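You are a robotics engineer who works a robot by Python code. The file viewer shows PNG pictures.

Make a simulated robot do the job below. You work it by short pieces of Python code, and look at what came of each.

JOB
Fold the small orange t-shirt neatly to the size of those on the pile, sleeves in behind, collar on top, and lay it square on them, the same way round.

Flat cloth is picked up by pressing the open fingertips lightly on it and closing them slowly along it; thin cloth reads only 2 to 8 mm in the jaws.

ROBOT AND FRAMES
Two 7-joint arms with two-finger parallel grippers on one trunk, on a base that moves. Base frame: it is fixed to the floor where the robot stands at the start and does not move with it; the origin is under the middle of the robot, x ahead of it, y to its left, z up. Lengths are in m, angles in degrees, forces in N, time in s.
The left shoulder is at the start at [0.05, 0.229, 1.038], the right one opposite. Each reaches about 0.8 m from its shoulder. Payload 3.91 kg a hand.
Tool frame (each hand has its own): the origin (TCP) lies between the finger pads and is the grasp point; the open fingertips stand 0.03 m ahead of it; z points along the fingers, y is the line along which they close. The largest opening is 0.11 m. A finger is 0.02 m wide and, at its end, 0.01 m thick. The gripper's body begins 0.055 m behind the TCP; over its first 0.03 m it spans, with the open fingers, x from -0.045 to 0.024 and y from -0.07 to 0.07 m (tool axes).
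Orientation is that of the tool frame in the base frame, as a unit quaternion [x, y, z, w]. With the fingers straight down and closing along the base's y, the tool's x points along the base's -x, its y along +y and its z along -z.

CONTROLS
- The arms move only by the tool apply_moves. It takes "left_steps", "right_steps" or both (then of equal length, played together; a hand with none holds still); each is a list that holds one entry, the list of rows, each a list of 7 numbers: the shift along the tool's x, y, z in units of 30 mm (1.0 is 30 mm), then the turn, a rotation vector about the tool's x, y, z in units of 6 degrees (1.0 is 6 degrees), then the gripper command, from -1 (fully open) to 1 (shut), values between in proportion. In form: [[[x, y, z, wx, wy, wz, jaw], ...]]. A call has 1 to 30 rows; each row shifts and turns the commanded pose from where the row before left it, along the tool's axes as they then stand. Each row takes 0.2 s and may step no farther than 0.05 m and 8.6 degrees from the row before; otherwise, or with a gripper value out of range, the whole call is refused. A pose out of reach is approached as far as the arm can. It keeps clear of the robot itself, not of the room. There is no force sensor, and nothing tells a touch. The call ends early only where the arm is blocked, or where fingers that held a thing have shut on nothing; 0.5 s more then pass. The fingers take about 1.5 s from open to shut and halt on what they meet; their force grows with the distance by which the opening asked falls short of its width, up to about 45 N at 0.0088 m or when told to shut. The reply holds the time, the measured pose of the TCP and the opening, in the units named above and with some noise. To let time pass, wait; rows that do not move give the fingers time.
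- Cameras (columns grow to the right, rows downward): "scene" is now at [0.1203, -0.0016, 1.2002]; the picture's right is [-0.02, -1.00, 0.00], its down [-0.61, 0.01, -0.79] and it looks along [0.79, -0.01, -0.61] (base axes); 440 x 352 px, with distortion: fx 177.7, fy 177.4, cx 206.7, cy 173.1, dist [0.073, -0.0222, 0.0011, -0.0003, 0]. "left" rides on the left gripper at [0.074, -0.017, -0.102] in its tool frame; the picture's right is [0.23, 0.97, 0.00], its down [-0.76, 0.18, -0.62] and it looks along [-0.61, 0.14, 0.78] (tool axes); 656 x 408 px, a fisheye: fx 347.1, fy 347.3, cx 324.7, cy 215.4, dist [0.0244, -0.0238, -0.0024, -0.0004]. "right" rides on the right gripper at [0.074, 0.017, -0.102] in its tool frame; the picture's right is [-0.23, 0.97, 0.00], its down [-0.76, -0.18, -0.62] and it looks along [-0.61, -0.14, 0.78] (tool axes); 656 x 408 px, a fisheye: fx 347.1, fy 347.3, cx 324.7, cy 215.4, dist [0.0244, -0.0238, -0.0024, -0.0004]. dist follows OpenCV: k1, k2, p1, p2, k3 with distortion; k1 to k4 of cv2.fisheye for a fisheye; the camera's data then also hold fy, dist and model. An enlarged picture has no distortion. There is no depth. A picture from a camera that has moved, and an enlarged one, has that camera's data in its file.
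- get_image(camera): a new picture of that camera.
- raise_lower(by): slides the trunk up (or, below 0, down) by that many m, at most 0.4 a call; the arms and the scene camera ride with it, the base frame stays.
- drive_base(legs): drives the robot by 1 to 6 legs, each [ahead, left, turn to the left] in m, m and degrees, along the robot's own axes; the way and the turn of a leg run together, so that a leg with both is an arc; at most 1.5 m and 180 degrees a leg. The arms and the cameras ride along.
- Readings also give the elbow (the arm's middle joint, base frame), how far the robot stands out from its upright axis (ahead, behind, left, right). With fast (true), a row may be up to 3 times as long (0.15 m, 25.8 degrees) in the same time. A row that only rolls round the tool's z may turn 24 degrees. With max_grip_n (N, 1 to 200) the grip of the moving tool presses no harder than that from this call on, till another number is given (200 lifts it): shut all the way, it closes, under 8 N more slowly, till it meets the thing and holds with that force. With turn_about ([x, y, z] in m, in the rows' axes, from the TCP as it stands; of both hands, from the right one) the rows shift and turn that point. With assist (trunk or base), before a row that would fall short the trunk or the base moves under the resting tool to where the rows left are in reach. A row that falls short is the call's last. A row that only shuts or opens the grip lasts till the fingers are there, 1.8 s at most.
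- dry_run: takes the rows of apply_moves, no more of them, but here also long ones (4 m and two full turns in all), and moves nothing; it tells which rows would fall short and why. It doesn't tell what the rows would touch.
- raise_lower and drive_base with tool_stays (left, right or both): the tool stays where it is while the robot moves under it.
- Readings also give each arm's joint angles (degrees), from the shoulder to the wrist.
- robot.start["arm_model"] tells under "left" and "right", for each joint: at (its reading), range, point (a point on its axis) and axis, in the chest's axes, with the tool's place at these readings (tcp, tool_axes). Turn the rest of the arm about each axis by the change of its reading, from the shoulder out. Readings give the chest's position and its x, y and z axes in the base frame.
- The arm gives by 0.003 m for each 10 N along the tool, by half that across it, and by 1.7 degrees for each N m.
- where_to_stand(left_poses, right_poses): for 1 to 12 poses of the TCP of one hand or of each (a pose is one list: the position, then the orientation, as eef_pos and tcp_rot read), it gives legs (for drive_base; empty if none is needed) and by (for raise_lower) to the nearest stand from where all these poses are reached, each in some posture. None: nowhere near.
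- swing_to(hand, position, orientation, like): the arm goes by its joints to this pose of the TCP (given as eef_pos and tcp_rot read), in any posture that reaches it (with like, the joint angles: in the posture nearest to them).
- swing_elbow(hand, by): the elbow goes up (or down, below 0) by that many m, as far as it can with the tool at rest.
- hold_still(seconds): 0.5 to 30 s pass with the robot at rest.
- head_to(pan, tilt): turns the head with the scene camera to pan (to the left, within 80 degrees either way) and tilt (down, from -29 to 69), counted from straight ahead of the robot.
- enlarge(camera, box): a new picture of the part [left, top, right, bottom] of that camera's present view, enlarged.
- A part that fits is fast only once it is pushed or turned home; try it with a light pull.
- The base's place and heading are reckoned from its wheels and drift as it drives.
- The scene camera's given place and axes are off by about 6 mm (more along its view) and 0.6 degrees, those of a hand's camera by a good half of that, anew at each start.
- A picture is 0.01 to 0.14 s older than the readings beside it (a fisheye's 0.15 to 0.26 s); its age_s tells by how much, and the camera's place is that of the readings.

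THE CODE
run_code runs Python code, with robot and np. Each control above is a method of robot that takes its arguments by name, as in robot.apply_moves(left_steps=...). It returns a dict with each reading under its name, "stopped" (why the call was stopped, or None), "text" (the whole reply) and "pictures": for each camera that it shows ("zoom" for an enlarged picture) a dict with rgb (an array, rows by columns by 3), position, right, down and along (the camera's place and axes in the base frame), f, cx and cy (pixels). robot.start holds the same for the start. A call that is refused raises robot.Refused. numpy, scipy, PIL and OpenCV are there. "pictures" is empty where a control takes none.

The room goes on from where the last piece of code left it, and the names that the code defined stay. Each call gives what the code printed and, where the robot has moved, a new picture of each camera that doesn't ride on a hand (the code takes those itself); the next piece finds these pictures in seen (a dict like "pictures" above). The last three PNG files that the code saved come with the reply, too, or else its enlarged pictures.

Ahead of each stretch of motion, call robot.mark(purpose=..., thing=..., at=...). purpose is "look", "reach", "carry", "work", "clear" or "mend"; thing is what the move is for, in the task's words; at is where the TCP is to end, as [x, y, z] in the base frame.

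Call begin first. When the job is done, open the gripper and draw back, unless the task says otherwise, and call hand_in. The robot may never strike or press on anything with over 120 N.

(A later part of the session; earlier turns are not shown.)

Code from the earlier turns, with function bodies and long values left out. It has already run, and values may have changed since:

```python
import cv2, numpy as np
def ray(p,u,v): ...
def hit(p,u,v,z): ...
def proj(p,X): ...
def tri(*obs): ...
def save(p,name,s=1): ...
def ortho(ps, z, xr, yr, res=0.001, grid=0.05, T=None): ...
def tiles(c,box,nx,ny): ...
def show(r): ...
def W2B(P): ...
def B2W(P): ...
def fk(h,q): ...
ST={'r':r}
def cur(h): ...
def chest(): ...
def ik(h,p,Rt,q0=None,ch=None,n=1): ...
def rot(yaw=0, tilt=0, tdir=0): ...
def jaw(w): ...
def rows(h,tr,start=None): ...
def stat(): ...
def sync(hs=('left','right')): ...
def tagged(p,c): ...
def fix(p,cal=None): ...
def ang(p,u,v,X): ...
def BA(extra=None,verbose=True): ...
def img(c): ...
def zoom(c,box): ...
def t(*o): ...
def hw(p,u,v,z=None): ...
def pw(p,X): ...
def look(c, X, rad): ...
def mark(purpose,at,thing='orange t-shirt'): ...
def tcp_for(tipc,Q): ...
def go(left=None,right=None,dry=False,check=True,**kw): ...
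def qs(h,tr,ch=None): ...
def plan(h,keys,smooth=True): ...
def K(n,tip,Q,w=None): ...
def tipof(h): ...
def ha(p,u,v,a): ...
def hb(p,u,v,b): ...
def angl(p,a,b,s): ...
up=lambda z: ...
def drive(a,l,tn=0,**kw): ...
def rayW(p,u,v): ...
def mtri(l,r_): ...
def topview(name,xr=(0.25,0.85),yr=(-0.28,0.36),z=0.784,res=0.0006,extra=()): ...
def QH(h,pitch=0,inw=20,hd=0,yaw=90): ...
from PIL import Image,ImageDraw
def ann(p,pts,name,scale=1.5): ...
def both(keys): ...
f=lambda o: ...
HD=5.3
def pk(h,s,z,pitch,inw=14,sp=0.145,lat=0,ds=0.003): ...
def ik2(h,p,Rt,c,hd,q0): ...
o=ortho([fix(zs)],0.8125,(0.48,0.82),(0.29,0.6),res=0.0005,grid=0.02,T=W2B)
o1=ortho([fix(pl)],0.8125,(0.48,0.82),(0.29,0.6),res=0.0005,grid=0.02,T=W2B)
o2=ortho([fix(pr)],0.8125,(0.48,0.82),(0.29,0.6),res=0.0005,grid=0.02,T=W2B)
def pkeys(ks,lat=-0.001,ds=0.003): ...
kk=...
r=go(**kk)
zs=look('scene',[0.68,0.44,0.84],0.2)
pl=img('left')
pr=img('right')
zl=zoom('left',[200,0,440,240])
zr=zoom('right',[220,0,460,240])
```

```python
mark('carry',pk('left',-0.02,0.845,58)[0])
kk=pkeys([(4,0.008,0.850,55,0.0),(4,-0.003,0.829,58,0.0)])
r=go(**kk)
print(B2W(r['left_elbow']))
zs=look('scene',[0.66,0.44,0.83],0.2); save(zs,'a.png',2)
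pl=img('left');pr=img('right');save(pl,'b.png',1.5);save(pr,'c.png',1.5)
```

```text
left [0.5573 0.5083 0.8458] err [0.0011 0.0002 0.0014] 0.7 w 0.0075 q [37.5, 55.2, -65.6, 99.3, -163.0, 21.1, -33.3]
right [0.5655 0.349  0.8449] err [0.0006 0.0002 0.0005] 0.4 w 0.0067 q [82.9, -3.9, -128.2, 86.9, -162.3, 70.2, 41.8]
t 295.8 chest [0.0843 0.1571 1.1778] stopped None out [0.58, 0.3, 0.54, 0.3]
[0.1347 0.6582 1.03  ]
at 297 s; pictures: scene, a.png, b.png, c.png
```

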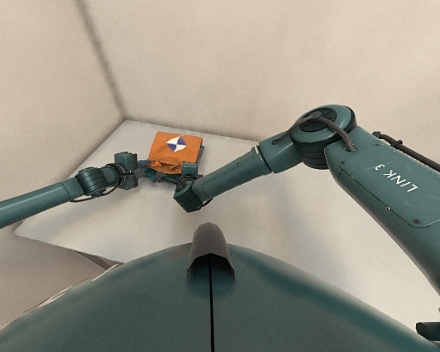

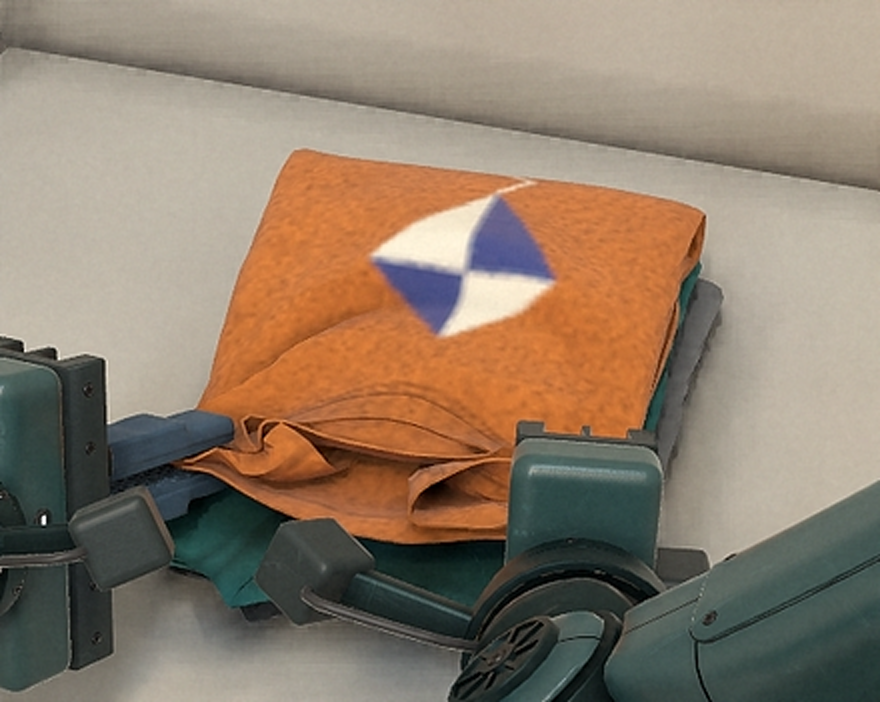

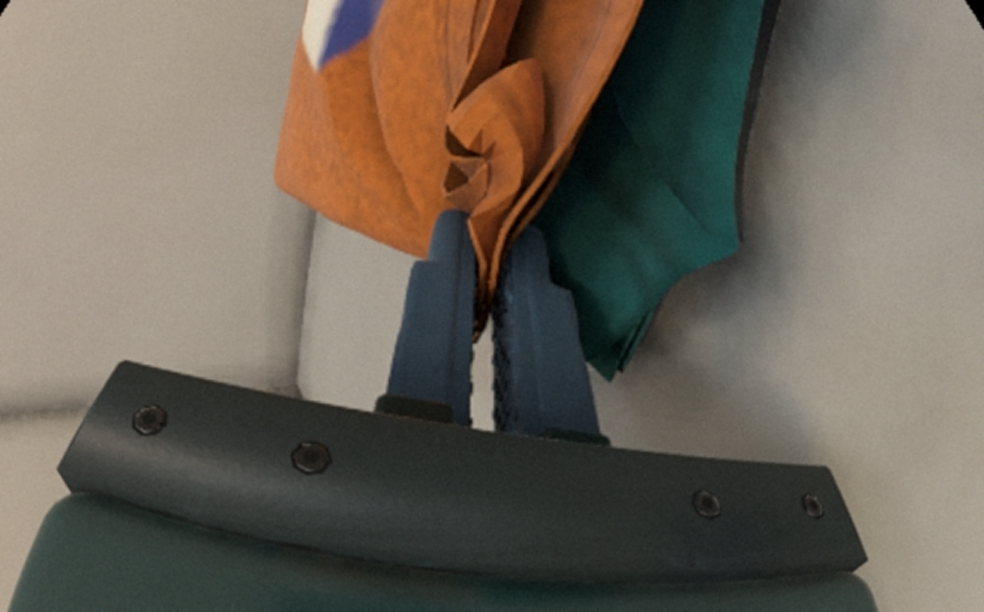

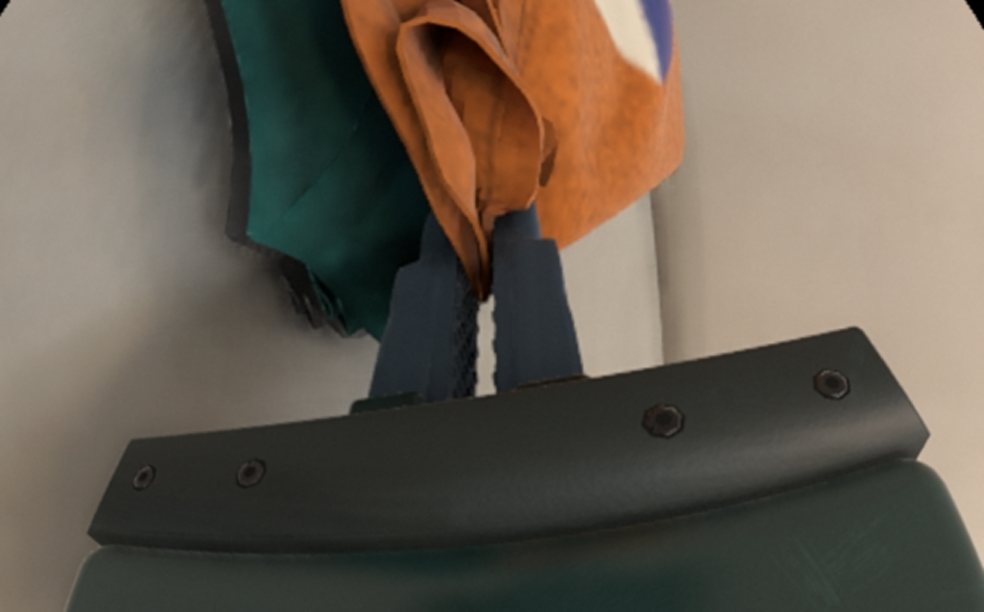

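```python
t((zs,150,75),(pl,277/1.5,183/1.5))
t((zs,351,105),(pr,682/1.5,160/1.5))
t((zs,186,129),(pl,320/1.5,70/1.5))
t((zs,277,140),(pr,661/1.5,83/1.5))
z2=look('scene',[0.57,0.44,0.835],0.1);save(z2,'b.png',2)
o=ortho([fix(zs)],0.84,(0.48,0.82),(0.29,0.6),res=0.0004,grid=0.02,T=W2B)
pile=[(0.548,0.525),(0.756,0.542),(0.763,0.533),(0.776,0.365),(0.767,0.352),(0.565,0.332),(0.533,0.371),(0.524,0.474)]
def outline(o,name,xr=(0.48,0.82),yr=(0.29,0.6),res=0.0004):
    im=Image.fromarray(f(o).astype(np.uint8));d=ImageDraw.Draw(im)
    P=[((yr[1]-b)/res,(xr[1]-a)/res) for a,b in pile];d.line(P+[P[0]],fill=(0,255,0),width=2);im.save(name)
f=lambda o:np.array(o['rgb'] if isinstance(o,dict) else o)
outline(o,'a.png')
```

```text
[0.7518 0.5419 0.8491] [0.0024 0.0024]
[0.782  0.3585 0.8325] [0.0004 0.0004]
[0.6761 0.4711 0.86  ] [0.0036 0.0036]
[0.6944 0.3992 0.8525] [0.0001 0.0001]
at 297 s; pictures: b.png, a.png
```

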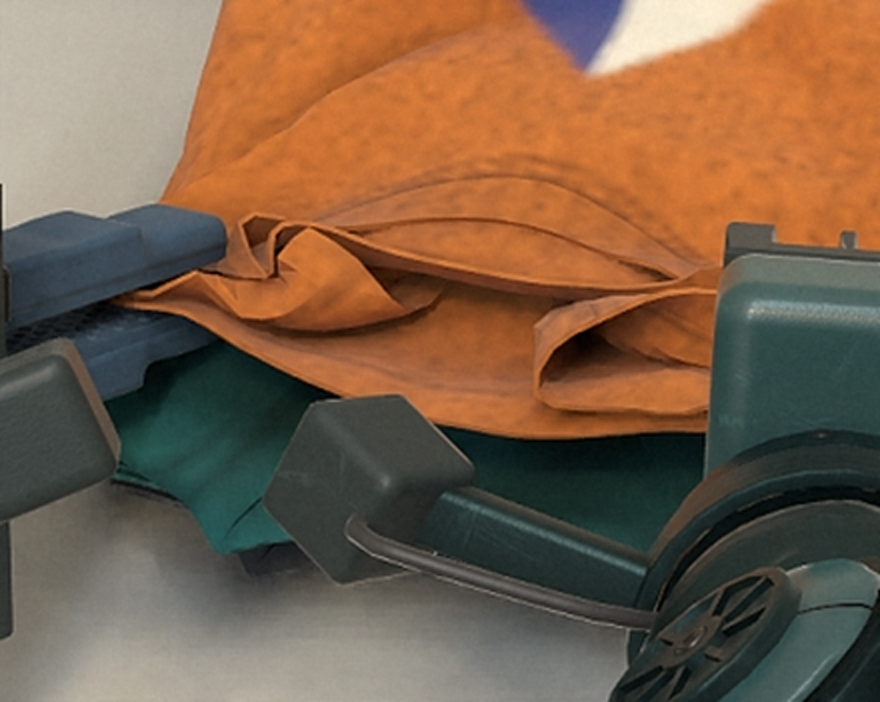

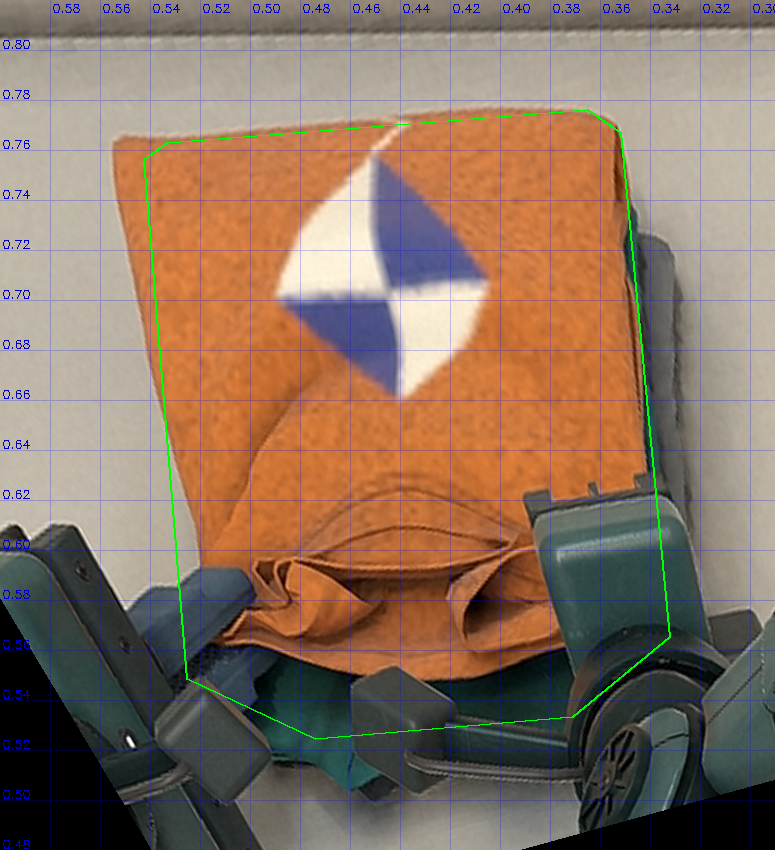

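```python
mark('clear',pk('left',-0.10,0.90,45)[0])
kk=pkeys([(2,-0.008,0.829,57,0.0),(3,-0.006,0.8365,56,0.026),(5,-0.05,0.838,52,0.028),(5,-0.085,0.875,42,0.028)])
r=go(**kk)
print(B2W(r['left_elbow']))
zs=look('scene',[0.65,0.44,0.83],0.19); save(zs,'a.png',2)
pl=img('left');pr=img('right');save(pl,'b.png',1.5);save(pr,'c.png',1.5)
```

```text
left [0.4802 0.502  0.8967] err [0.0005 0.0009 0.0001] 0.3 w 0.0261 q [41.1, 67.9, -62.8, 119.0, -134.5, 41.1, -45.6]
right [0.488  0.3418 0.8969] err [-0.0005  0.0001  0.0003] 0.1 w 0.0261 q [90.0, -0.2, -117.3, 103.7, -143.0, 74.1, 36.8]
t 300.8 chest [0.0844 0.157  1.1789] stopped None out [0.51, 0.3, 0.58, 0.3]
[0.0978 0.6868 1.0841]
at 301 s; pictures: scene, a.png, b.png, c.png
```

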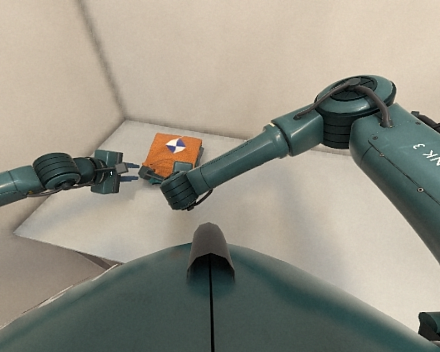

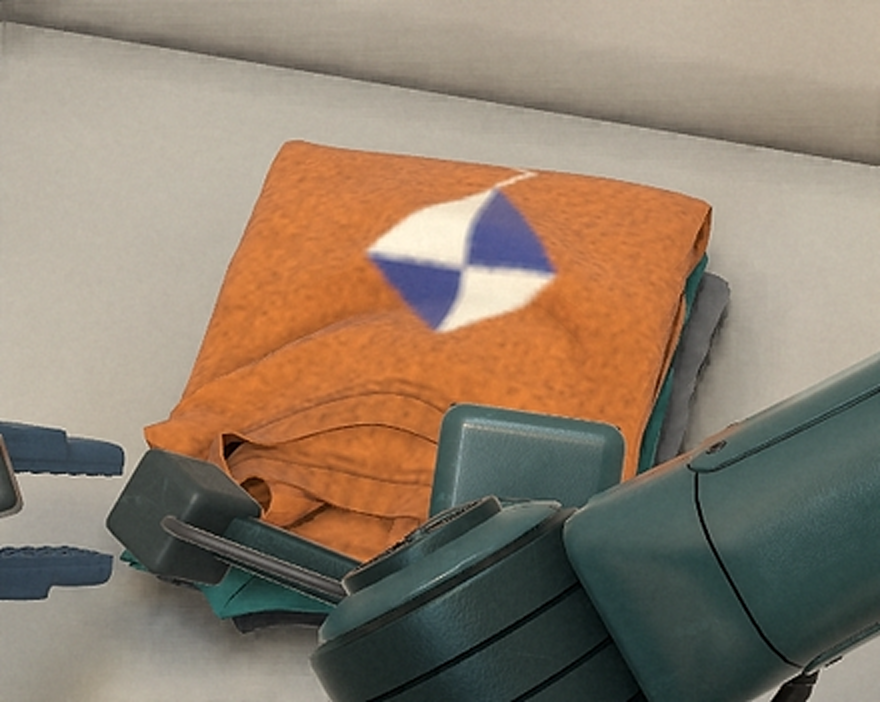

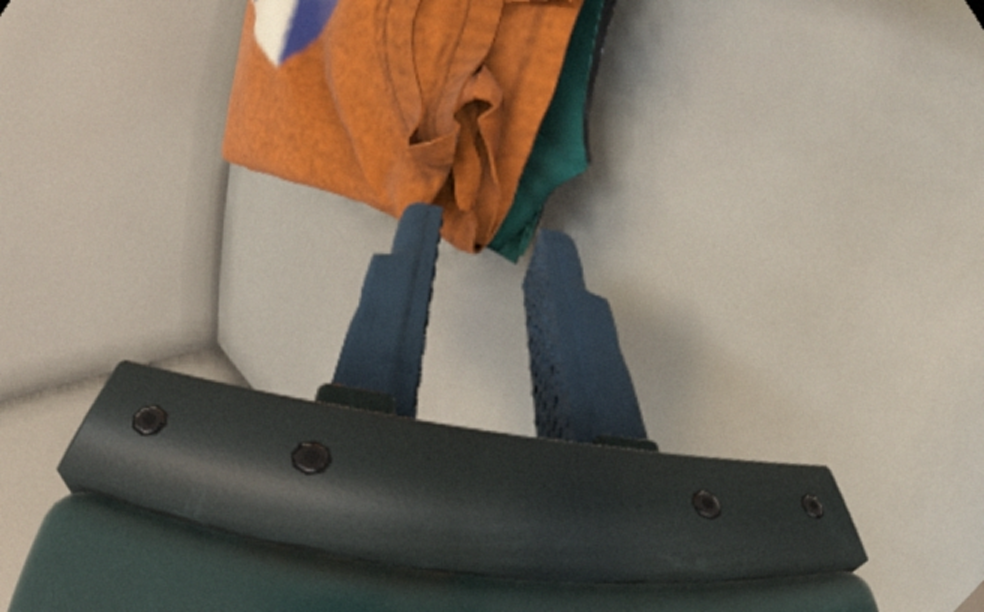

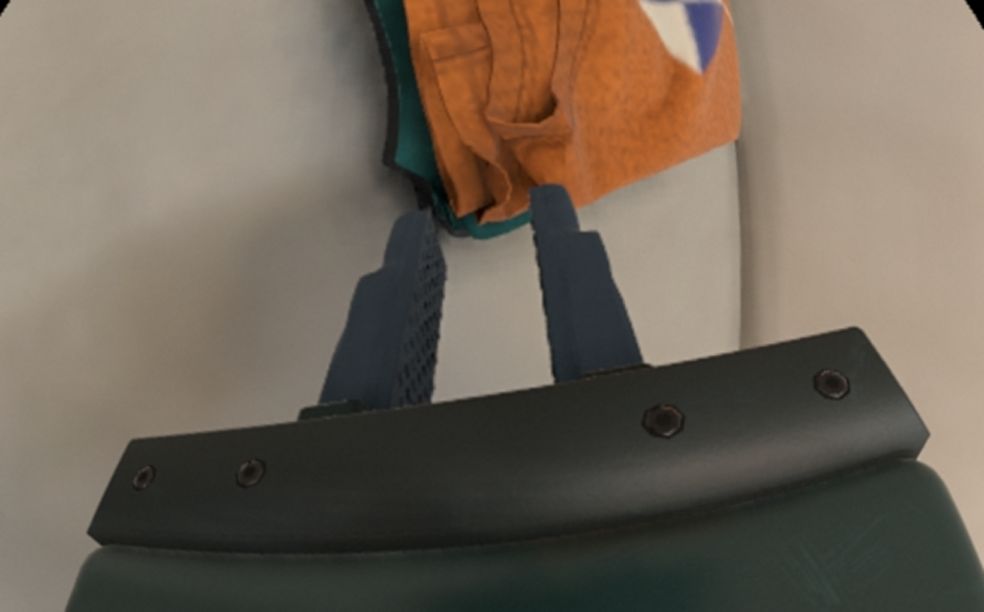

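```python
zl=zoom('left',[200,0,400,200]);zr=zoom('right',[230,0,430,200]);save(zl,'b.png',1.3);save(zr,'c.png',1.3)
o1=ortho([fix(pl)],0.835,(0.50,0.80),(0.43,0.58),res=0.0004,grid=0.02,T=W2B)
o2=ortho([fix(pr)],0.835,(0.50,0.80),(0.30,0.43),res=0.0004,grid=0.02,T=W2B)
outline(np.hstack([f(o1),f(o2)]),'a.png',(0.5,0.8),(0.30,0.58))
```

```text
at 301 s; pictures: b.png, c.png, a.png
```

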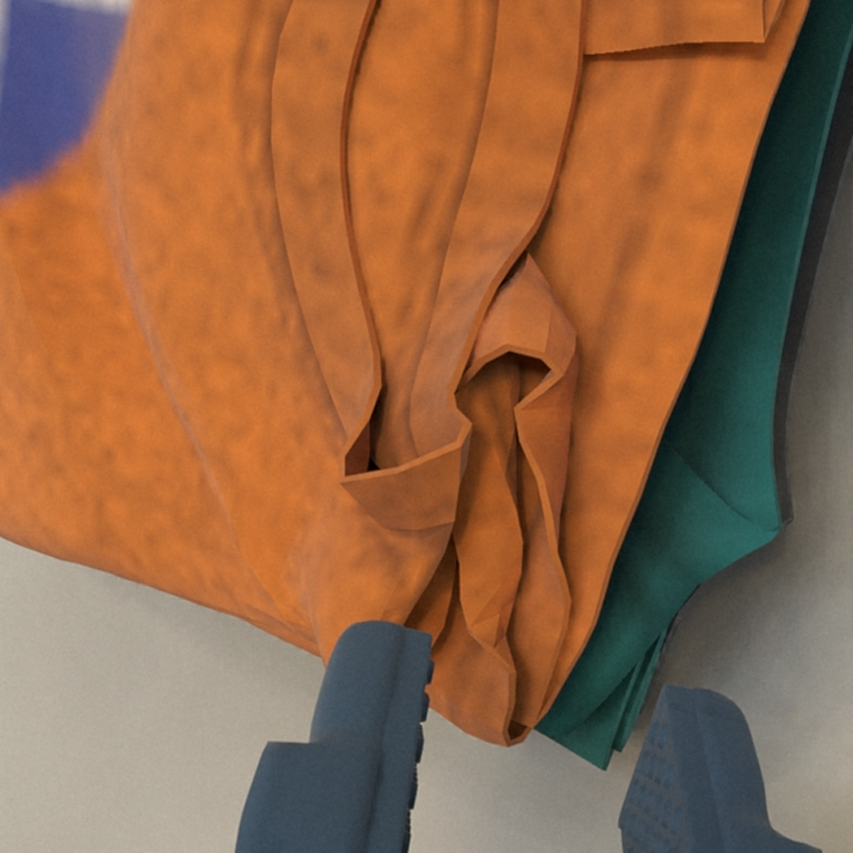

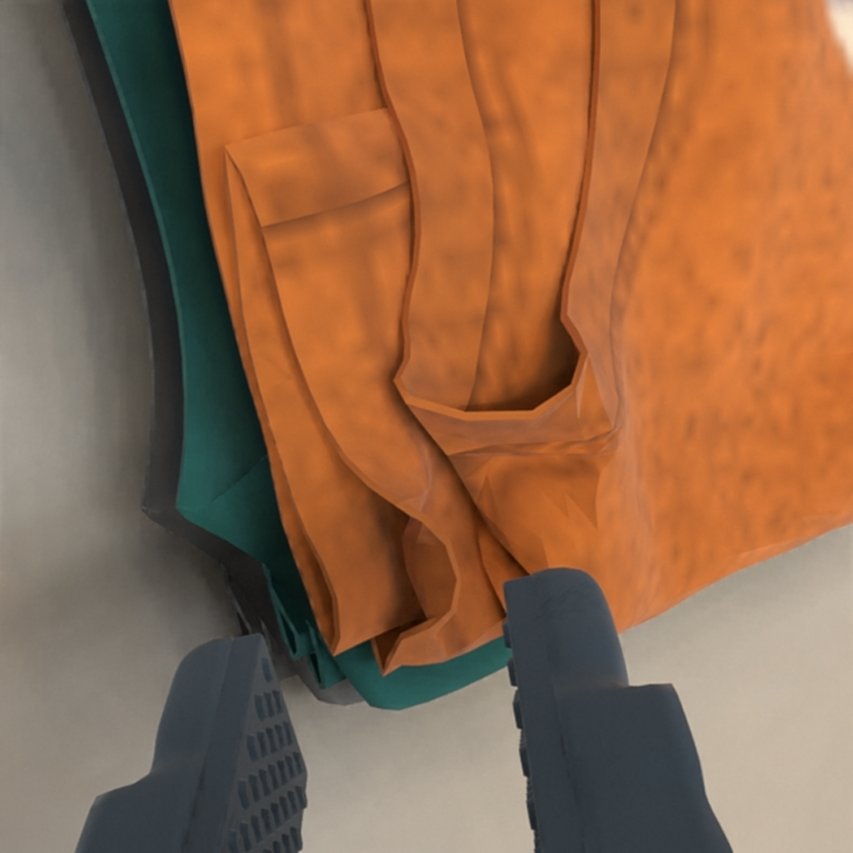

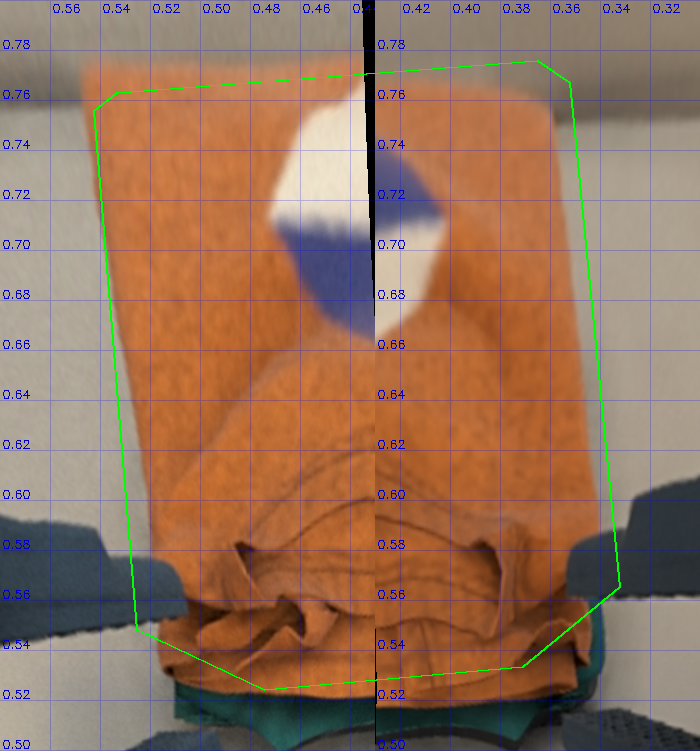

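```python
z2=look('scene',[0.58,0.46,0.84],0.09);save(z2,'a.png',2)
zl3=zoom('left',[150,0,500,60]);save(zl3,'b.png',1.3)
zr3=zoom('right',[200,0,520,60]);save(zr3,'c.png',1.3)
t((zs,110.5,217.5),(zl,342/1.3,483/1.3))
t((zs,183,127),(pl,277/1.5,66/1.5))
t((zs,277,136),(pr,700/1.5,72/1.5))
t((zs,143,72),(pl,224/1.5,158/1.5))
t((zs,354,103),(pr,739/1.5,137/1.5))
t((zs,72,215),(zl,515/1.3,745/1.3))
```

```text
[0.5525 0.481  0.8662] [0.0017 0.0017]
[0.6605 0.4694 0.8651] [0.0027 0.0027]
[0.692  0.4019 0.8466] [0.0014 0.0014]
[0.7311 0.5387 0.854 ] [0.0034 0.0034]
[0.7749 0.3591 0.8275] [0.0002 0.0002]
[0.5017 0.4843 0.9022] [0.0158 0.0158]
at 301 s; pictures: a.png, b.png, c.png
```

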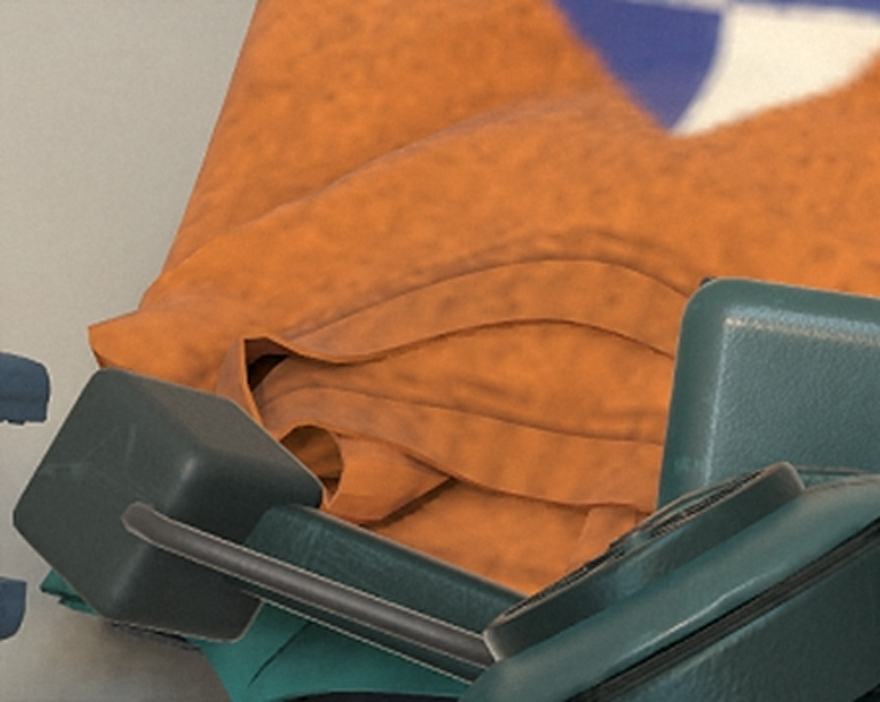

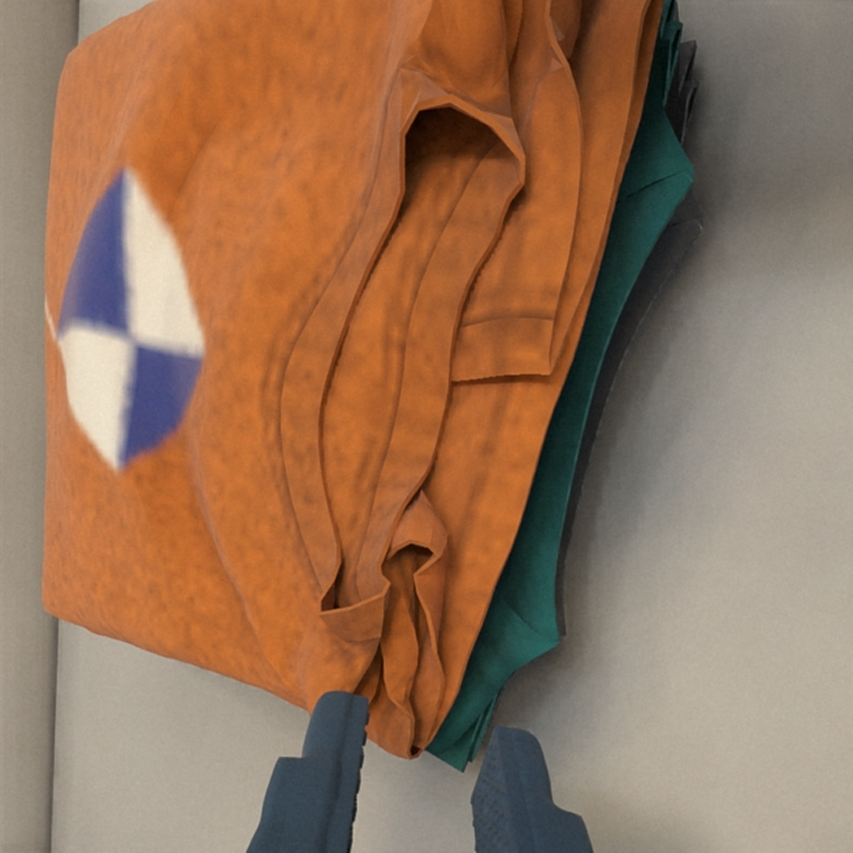

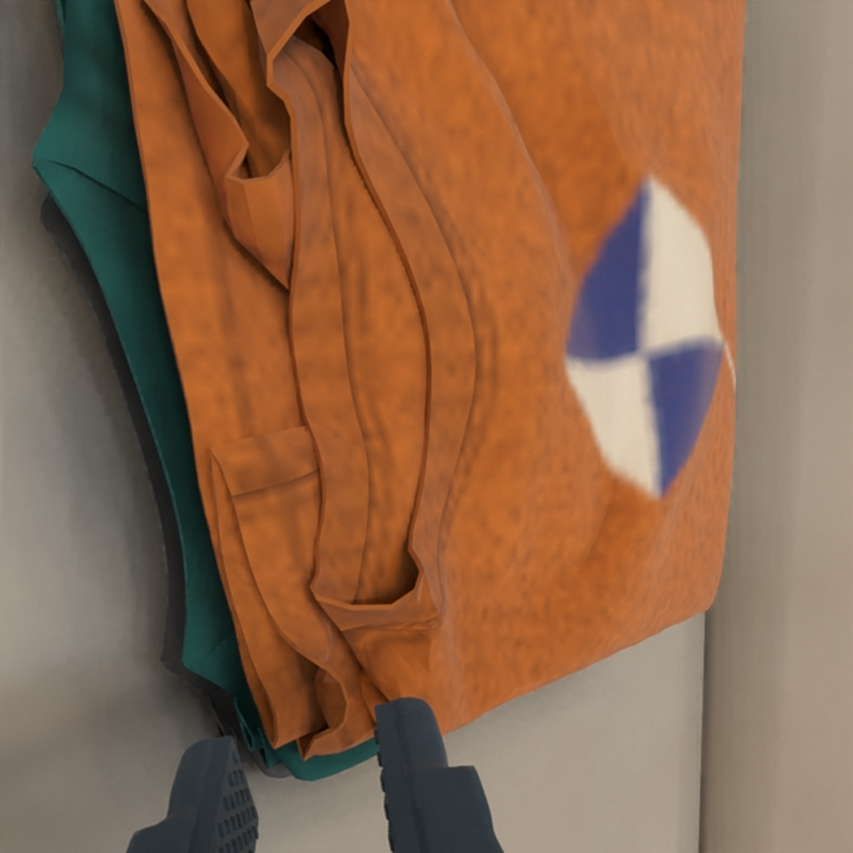

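```python
k=1.3
def T3(nm,a=None,b=None,c=None):
    L=[]
    if a:L.append((zs,a[0]/2,a[1]/2))
    if b:L.append((zl3,b[0]/k,b[1]/k))
    if c:L.append((zr3,c[0]/k,c[1]/k))
    print(nm,end=' ');t(*L)
T3('teal tip L',(221,617),(558,641),(33,165))
T3('teal tip R',None,(694,176),(183,664))
T3('kite near',(438,332),(203,357),(566,357))
T3('kite ctr',(464,268),(134,340),(643,353))
T3('kite L',(366,254),(119,470),(650,174))
T3('kite R',(555,272),(128,168),(660,499))
T3('flap corner',None,(550,374),(211,450))
T3('collar R back',None,(525,162),(312,590))
T3('collar L back',None,(384,568),(270,78))
T3('collar L top',(221,435),(322,611),None)
T3('L flap loop',None,(421,490),(291,290))
T3('collar R front',None,(404,190),(409,548))
```

```text
teal tip L [0.5026 0.468  0.8244] [0.0015 0.0014 0.0027]
teal tip R [0.5125 0.3726 0.8227] [0.0012 0.0012]
kite near [0.6353 0.4324 0.8528] [0.0035 0.0028 0.0044]
kite ctr [0.67   0.434  0.8559] [0.004  0.0039 0.0049]
kite L [0.6598 0.4715 0.8631] [0.004  0.0038 0.0049]
kite R [0.6713 0.3941 0.8614] [0.0046 0.0043 0.0045]
flap corner [0.5192 0.415  0.8419] [0.0013 0.0013]
collar R back [0.5323 0.3845 0.8534] [0.0013 0.0013]
collar L back [0.5248 0.4619 0.8717] [0.0022 0.0022]
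collar L top [0.5503 0.4793 0.8683] [0.0021 0.0021]
L flap loop [0.5448 0.4449 0.8442] [0.0012 0.0012]
collar R front [0.5607 0.3908 0.8566] [0.001 0.001]
at 301 s; pictures: none, as the robot has not moved
```

```python
print(hw(zs,110.5,308.5,0.8124))
c=chest()[0]
QLf=QH('left',22,14,HD);QRf=QH('right',18,20,HD+10)
tL=[0.47,0.49,0.975];tR=[0.50,0.17,0.975]
for h,tp,Q in(('left',tL,QLf),('right',tR,QRf)):
    q,e,el,wb,d=ik2(h,tcp_for(tp,Q),Q,c,14.55,np.array(ST['r'][h+'_joint angles']));print(h,q.round(0),el.round(3),round(wb,3))
mark('clear',tcp_for(tL,QLf))
r=go(left=[K(9,tL,QLf,0.11)],right=[K(9,tR,QRf,0.11)])
print(B2W(r['left_elbow']))
zs=look('scene',[0.65,0.44,0.83],0.18); save(zs,'a.png',2)
pl=img('left');pr=img('right');save(pl,'b.png',1.5);save(pr,'c.png',1.5)
```

```text
[0.5118 0.4746 0.8124]
left [  60.   65.  -56.  119. -101.   76.  -52.] [0.134 0.69  1.116] 0.697
right [ 101.   50. -104.  129. -102.   58.  -11.] [ 0.451 -0.217  1.216] 0.258
left [0.4581 0.4965 1.0018] err [-0.0004  0.0003 -0.0002] 0.5 w 0.1096 q [62.3, 66.0, -58.7, 119.7, -100.0, 74.7, -52.2]
right [0.494  0.158  1.0012] err [-0.0003  0.0002 -0.0006] 0.2 w 0.1099 q [112.3, 47.0, -116.3, 129.0, -99.6, 50.4, -9.0]
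t 303.1 chest [0.0845 0.1569 1.1785] stopped None out [0.52, 0.3, 0.57, 0.51]
[0.1324 0.691  1.1219]
at 303 s; pictures: scene, a.png, b.png, c.png
```

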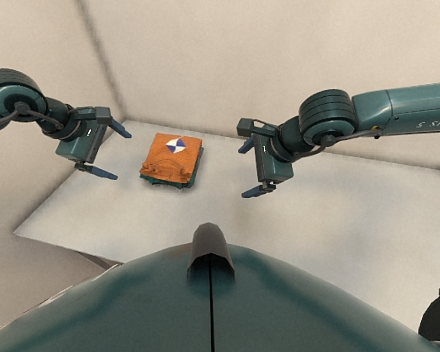

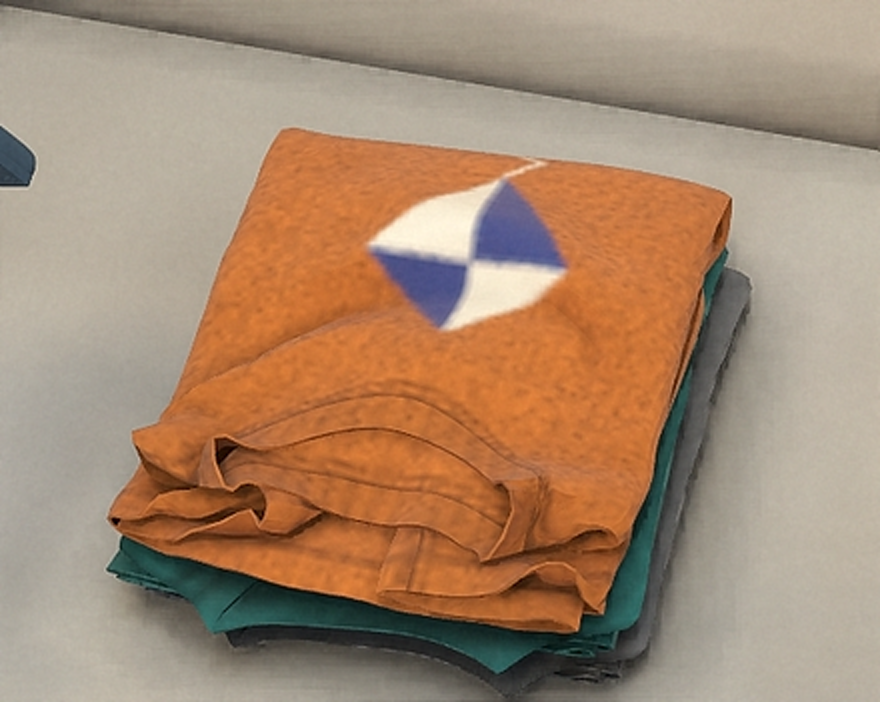

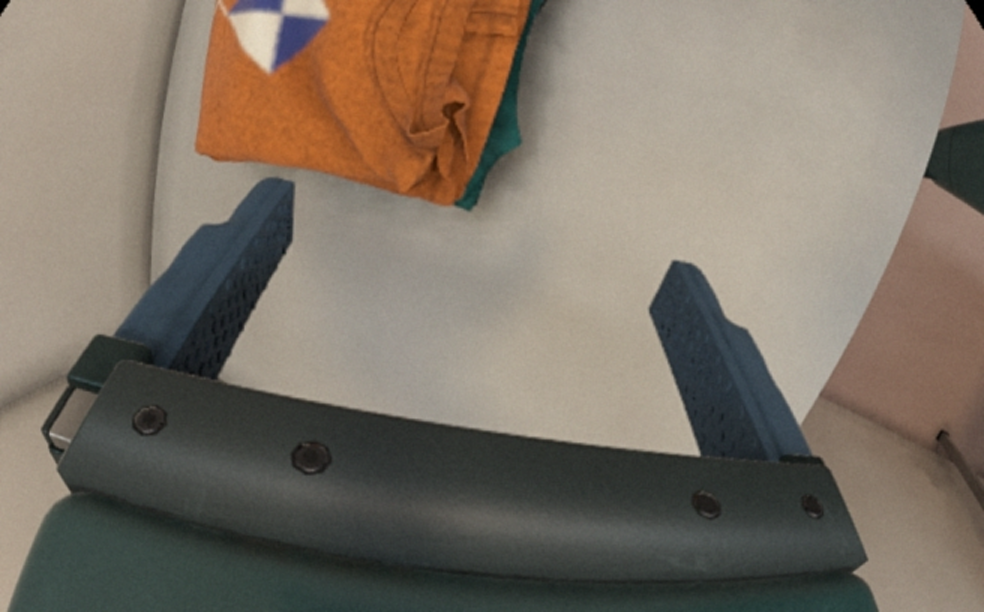

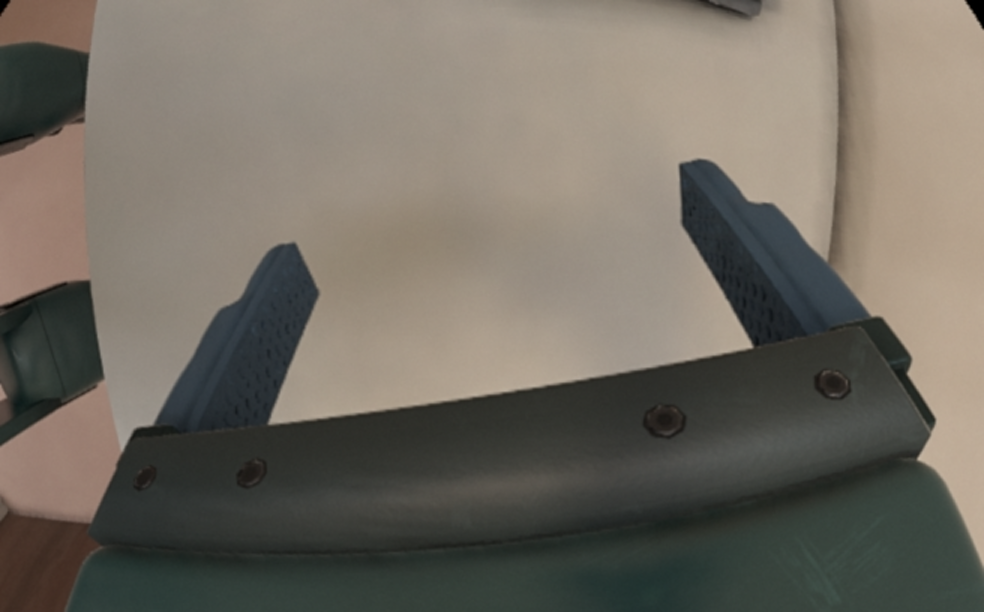

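```python
for nm,u,v,z in(('teal tip L',213,631,0.8124),('teal tip R',499,673,0.8124),('teal corner L',107,571,0.805),('grey tip L',232,646,0.796),('grey tip R',512,697,0.796),('grey far R',748,277,0.796)):
    print(nm,hw(zs,u/2,v/2,z).round(4))
zl4=zoom('left',[110,0,390,150]);save(zl4,'b.png',1.3)
zr4=zoom('right',[300,0,560,40]);save(zr4,'c.png',1.3)
o=ortho([fix(zs)],0.8124,(0.48,0.82),(0.29,0.6),res=0.0004,grid=0.02,T=W2B);outline(o,'a.png')
```

```text
teal tip L [0.5119 0.4747 0.8124]
teal tip R [0.5216 0.3705 0.8124]
teal corner L [0.5315 0.5291 0.805 ]
grey tip L [0.5178 0.4741 0.796 ]
grey tip R [0.5236 0.3681 0.796 ]
grey far R [0.762  0.3468 0.796 ]
at 303 s; pictures: b.png, c.png, a.png
```

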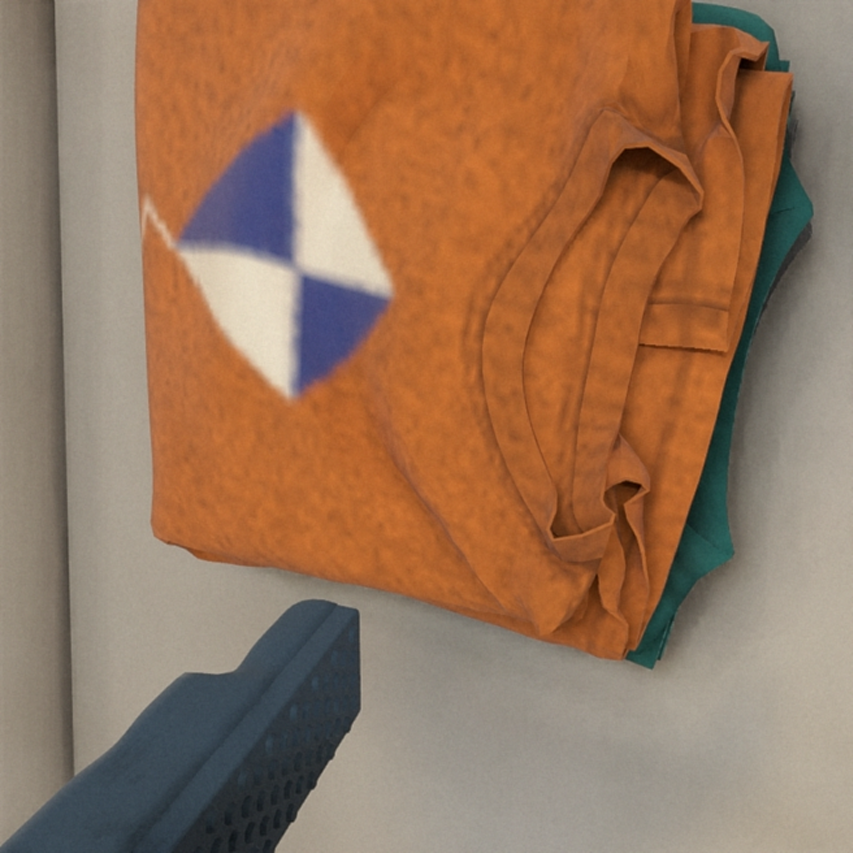

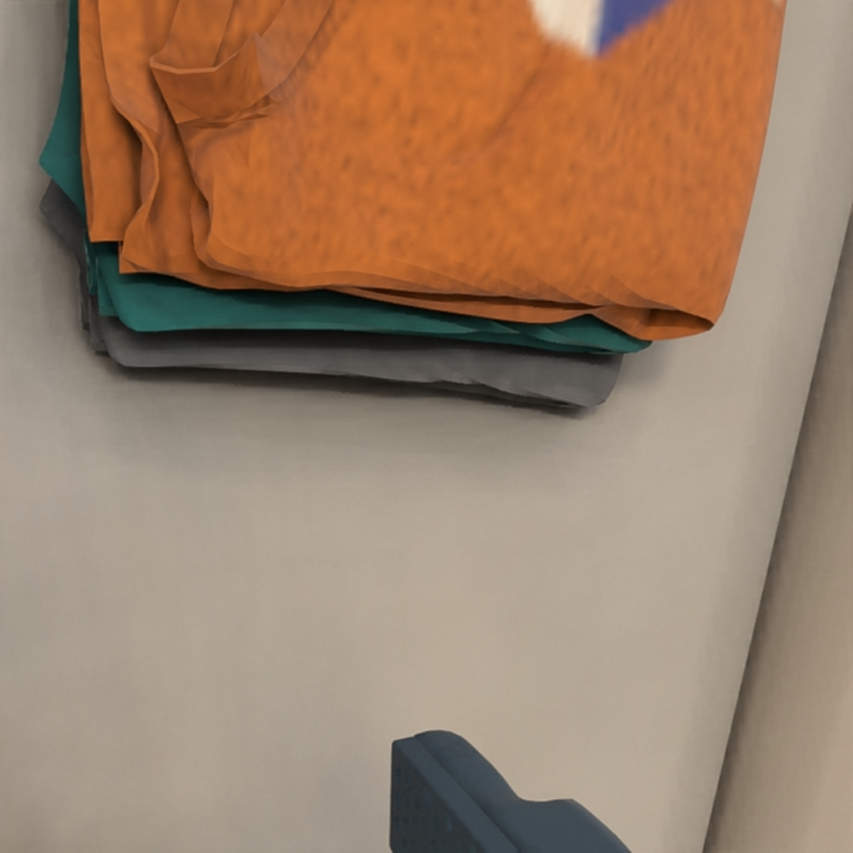

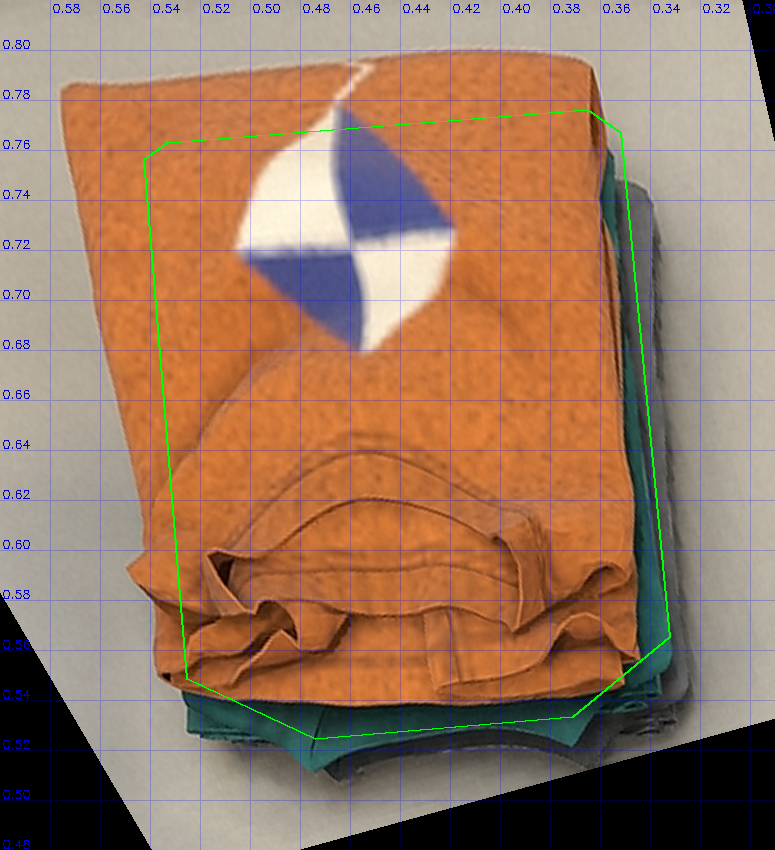

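```python
def T4(nm,a=None,b=None,c=None):
    L=[]
    if a:L.append((zs,a[0]/2,a[1]/2))
    if b:L.append((zl4,b[0]/k,b[1]/k))
    if c:L.append((zr4,c[0]/k,c[1]/k))
    print(nm,end=' ');t(*L)
T4('teal tip R',(499,673),(813,212),(40,161))
T4('teal tip L',(213,631),(734,553))
T4('teal corner L',(107,571),(652,669))
T4('teal far R',(727,254),None,(650,343))
T4('teal near R',(632,625),None,(135,331))
T4('grey tip R',(512,697),None,(40,207))
T4('or far R',(731,205),None,(714,322))
T4('or hem R',(580,630),(792,72),(90,241))
T4('or hem R2',(604,614),(769,43),(120,273))
T4('kite R',(567,268),(299,111),(598,55))
T4('kite near',(443,330),(394,298))
T4('kite L',(368,247),(291,400))
T4('collar R back',(481,561),(703,196),(151,60))
T4('or hem L',(109,519),(627,657))
T4('or far L',(285,129),(153,535))
T4('sh L',(133,432),(543,636))
T4('collar L top',(213,437),(553,540))
T4('flap corner',(379,594),(727,351))
```

```text
teal tip R [0.5182 0.3688 0.8159] [0.0009 0.0013 0.0007]
teal tip L [0.5063 0.4698 0.8211] [0.0001 0.0001]
teal corner L [0.5238 0.5207 0.8172] [0.0005 0.0005]
teal far R [0.7423 0.3507 0.8258] [0.0009 0.0009]
teal near R [0.5533 0.3315 0.813 ] [0.0006 0.0006]
grey tip R [0.5225 0.3674 0.7977] [0.0001 0.0001]
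or far R [0.7512 0.3511 0.8436] [0.0001 0.0001]
or hem R [0.532  0.343  0.8314] [0.0014 0.0015 0.0006]
or hem R2 [0.5419 0.3376 0.8297] [0.0015 0.0018 0.0008]
kite R [0.6667 0.3913 0.8673] [0.003  0.0035 0.001 ]
kite near [0.6299 0.4291 0.8602] [0.0023 0.0023]
kite L [0.6551 0.4678 0.871 ] [0.0018 0.0018]
collar R back [0.5429 0.38   0.8448] [0.0015 0.0013 0.0013]
or hem L [0.5252 0.5122 0.8469] [0.0001 0.0001]
or far L [0.7178 0.5319 0.8663] [0.0025 0.0025]
sh L [0.5495 0.511  0.8661] [0.0005 0.0005]
collar L top [0.5514 0.4801 0.8705] [0.0003 0.0003]
flap corner [0.5248 0.4132 0.8378] [0.0008 0.0008]
at 303 s; pictures: none, as the robot has not moved
```

```python
def P2(nm,p,a,q,b):
    print(nm,end=' ');t((p,a[0]/k,a[1]/k),(q,b[0]/k,b[1]/k))
P2('teal tip R',zr3,(183,664),zr4,(40,161))
P2('kite R',zr3,(660,499),zr4,(598,55))
P2('collar R back',zr3,(312,590),zr4,(151,60))
P2('hem R',zr3,(275,748),zr4,(90,241))
P2('hem R2',zr3,(303,759),zr4,(120,273))
P2('teal tip L',zl3,(558,641),zl4,(734,553))
P2('teal tip R',zl3,(694,176),zl4,(813,212))
P2('teal corner L',zl3,(463,771),zl4,(652,669))
P2('kite L',zl3,(119,470),zl4,(291,400))
P2('kite R',zl3,(128,168),zl4,(299,111))
P2('kite near',zl3,(203,357),zl4,(394,298))
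P2('collar L top',zl3,(322,611),zl4,(553,540))
P2('hem L',zl3,(413,758),zl4,(627,657))
P2('flap corner',zl3,(550,374),zl4,(727,351))
```

```text
teal tip R [0.5194 0.3724 0.8085] [0.0007 0.0007]
kite R [0.6751 0.3983 0.8568] [0.001 0.001]
collar R back [0.546  0.3855 0.8348] [0.0006 0.0006]
hem R [0.5338 0.3467 0.8236] [0.0001 0.0001]
hem R2 [0.5443 0.3411 0.8216] [0.0002 0.0002]
teal tip L [0.507  0.4698 0.8181] [0.0003 0.0003]
teal tip R [0.5168 0.3696 0.8171] [0.0004 0.0004]
teal corner L [0.527  0.5216 0.8095] [0.001 0.001]
kite L [0.6612 0.4684 0.8615] [0.0005 0.0005]
kite R [0.6666 0.3907 0.8622] [0.0001 0.0001]
kite near [0.6309 0.4297 0.8552] [0.0002 0.0002]
collar L top [0.5565 0.4812 0.8595] [0.0007 0.0007]
hem L [0.5286 0.5141 0.8376] [0.0005 0.0005]
flap corner [0.5247 0.4136 0.8358] [0.0001 0.0001]
at 303 s; pictures: none, as the robot has not moved
```

```python
zs_before=zs
Qp=rot(150,35,-30)
mark('work',tcp_for([0.68,0.435,0.837],Qp))
L=[K(11,[0.675,0.437,0.90],Qp,0.036),K(4,[0.68,0.435,0.85],Qp,0.036),K(3,[0.68,0.435,0.837],Qp,0.036),K(2,[0.68,0.435,0.837],Qp,0.036),K(5,[0.676,0.437,0.895],Qp,0.036)]
go(left=L,dry=True)
q=np.array(ST['r']['left_joint angles'])
for P,Q,w in plan('left',L)[::3]:
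    q,e,el,wb,d=ik2('left',P,Q,chest()[0],14.55,q);print(P.round(3),q.round(0),el.round(3),round(wb,3))
```

```text
left 25 rows; max step 0.026 5.3
every row is in reach
[0.471 0.493 0.998] [  62.   64.  -59.  117. -101.   74.  -47.] [0.143 0.688 1.116] 0.695
[0.532 0.478 0.982] [  62.   53.  -60.  105. -104.   72.  -35.] [0.193 0.666 1.094] 0.678
[0.605 0.46  0.96 ] [  63.   40.  -61.   89. -108.   69.  -25.] [0.247 0.629 1.076] 0.646
[0.654 0.447 0.934] [  63.   31.  -60.   75. -111.   64.  -15.] [0.278 0.595 1.062] 0.614
[0.664 0.444 0.898] [  60.   29.  -61.   71. -112.   59.  -12.] [0.281 0.583 1.046] 0.603
[0.665 0.444 0.868] [  58.   27.  -61.   67. -113.   56.  -14.] [0.28  0.576 1.035] 0.595
[0.665 0.444 0.862] [  57.   27.  -61.   67. -113.   55.  -15.] [0.28  0.574 1.033] 0.594
[0.664 0.444 0.88 ] [  58.   28.  -61.   69. -113.   57.  -13.] [0.28  0.579 1.039] 0.599
[0.661 0.446 0.92 ] [  61.   30.  -60.   73. -112.   61.  -11.] [0.28  0.589 1.054] 0.609
at 303 s; pictures: scene
```

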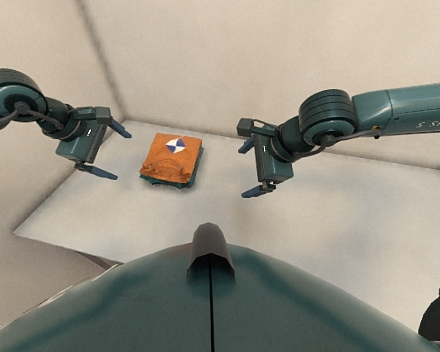

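```python
r=go(left=L)
zs=look('scene',[0.65,0.44,0.83],0.18); save(zs,'a.png',2)
save(img('left'),'b.png',1.5)
zr5=zoom('right',[300,0,560,40]);save(zr5,'c.png',1.3)
```

```text
left [0.6613 0.4462 0.919 ] err [ 0.0002  0.0006 -0.0006] 0.3 w 0.036 q [61.1, 30.2, -59.8, 73.3, -111.8, 61.1, -10.9]
right [0.4941 0.1581 1.0015] err [-0.0002  0.0003 -0.0003] 0.2 w 0.1099 q [112.3, 47.1, -116.2, 129.0, -99.5, 50.4, -9.0]
t 309.3 chest [0.0844 0.1569 1.1785] stopped None out [0.67, 0.3, 0.44, 0.51]
at 309 s; pictures: scene, a.png, b.png, c.png
```

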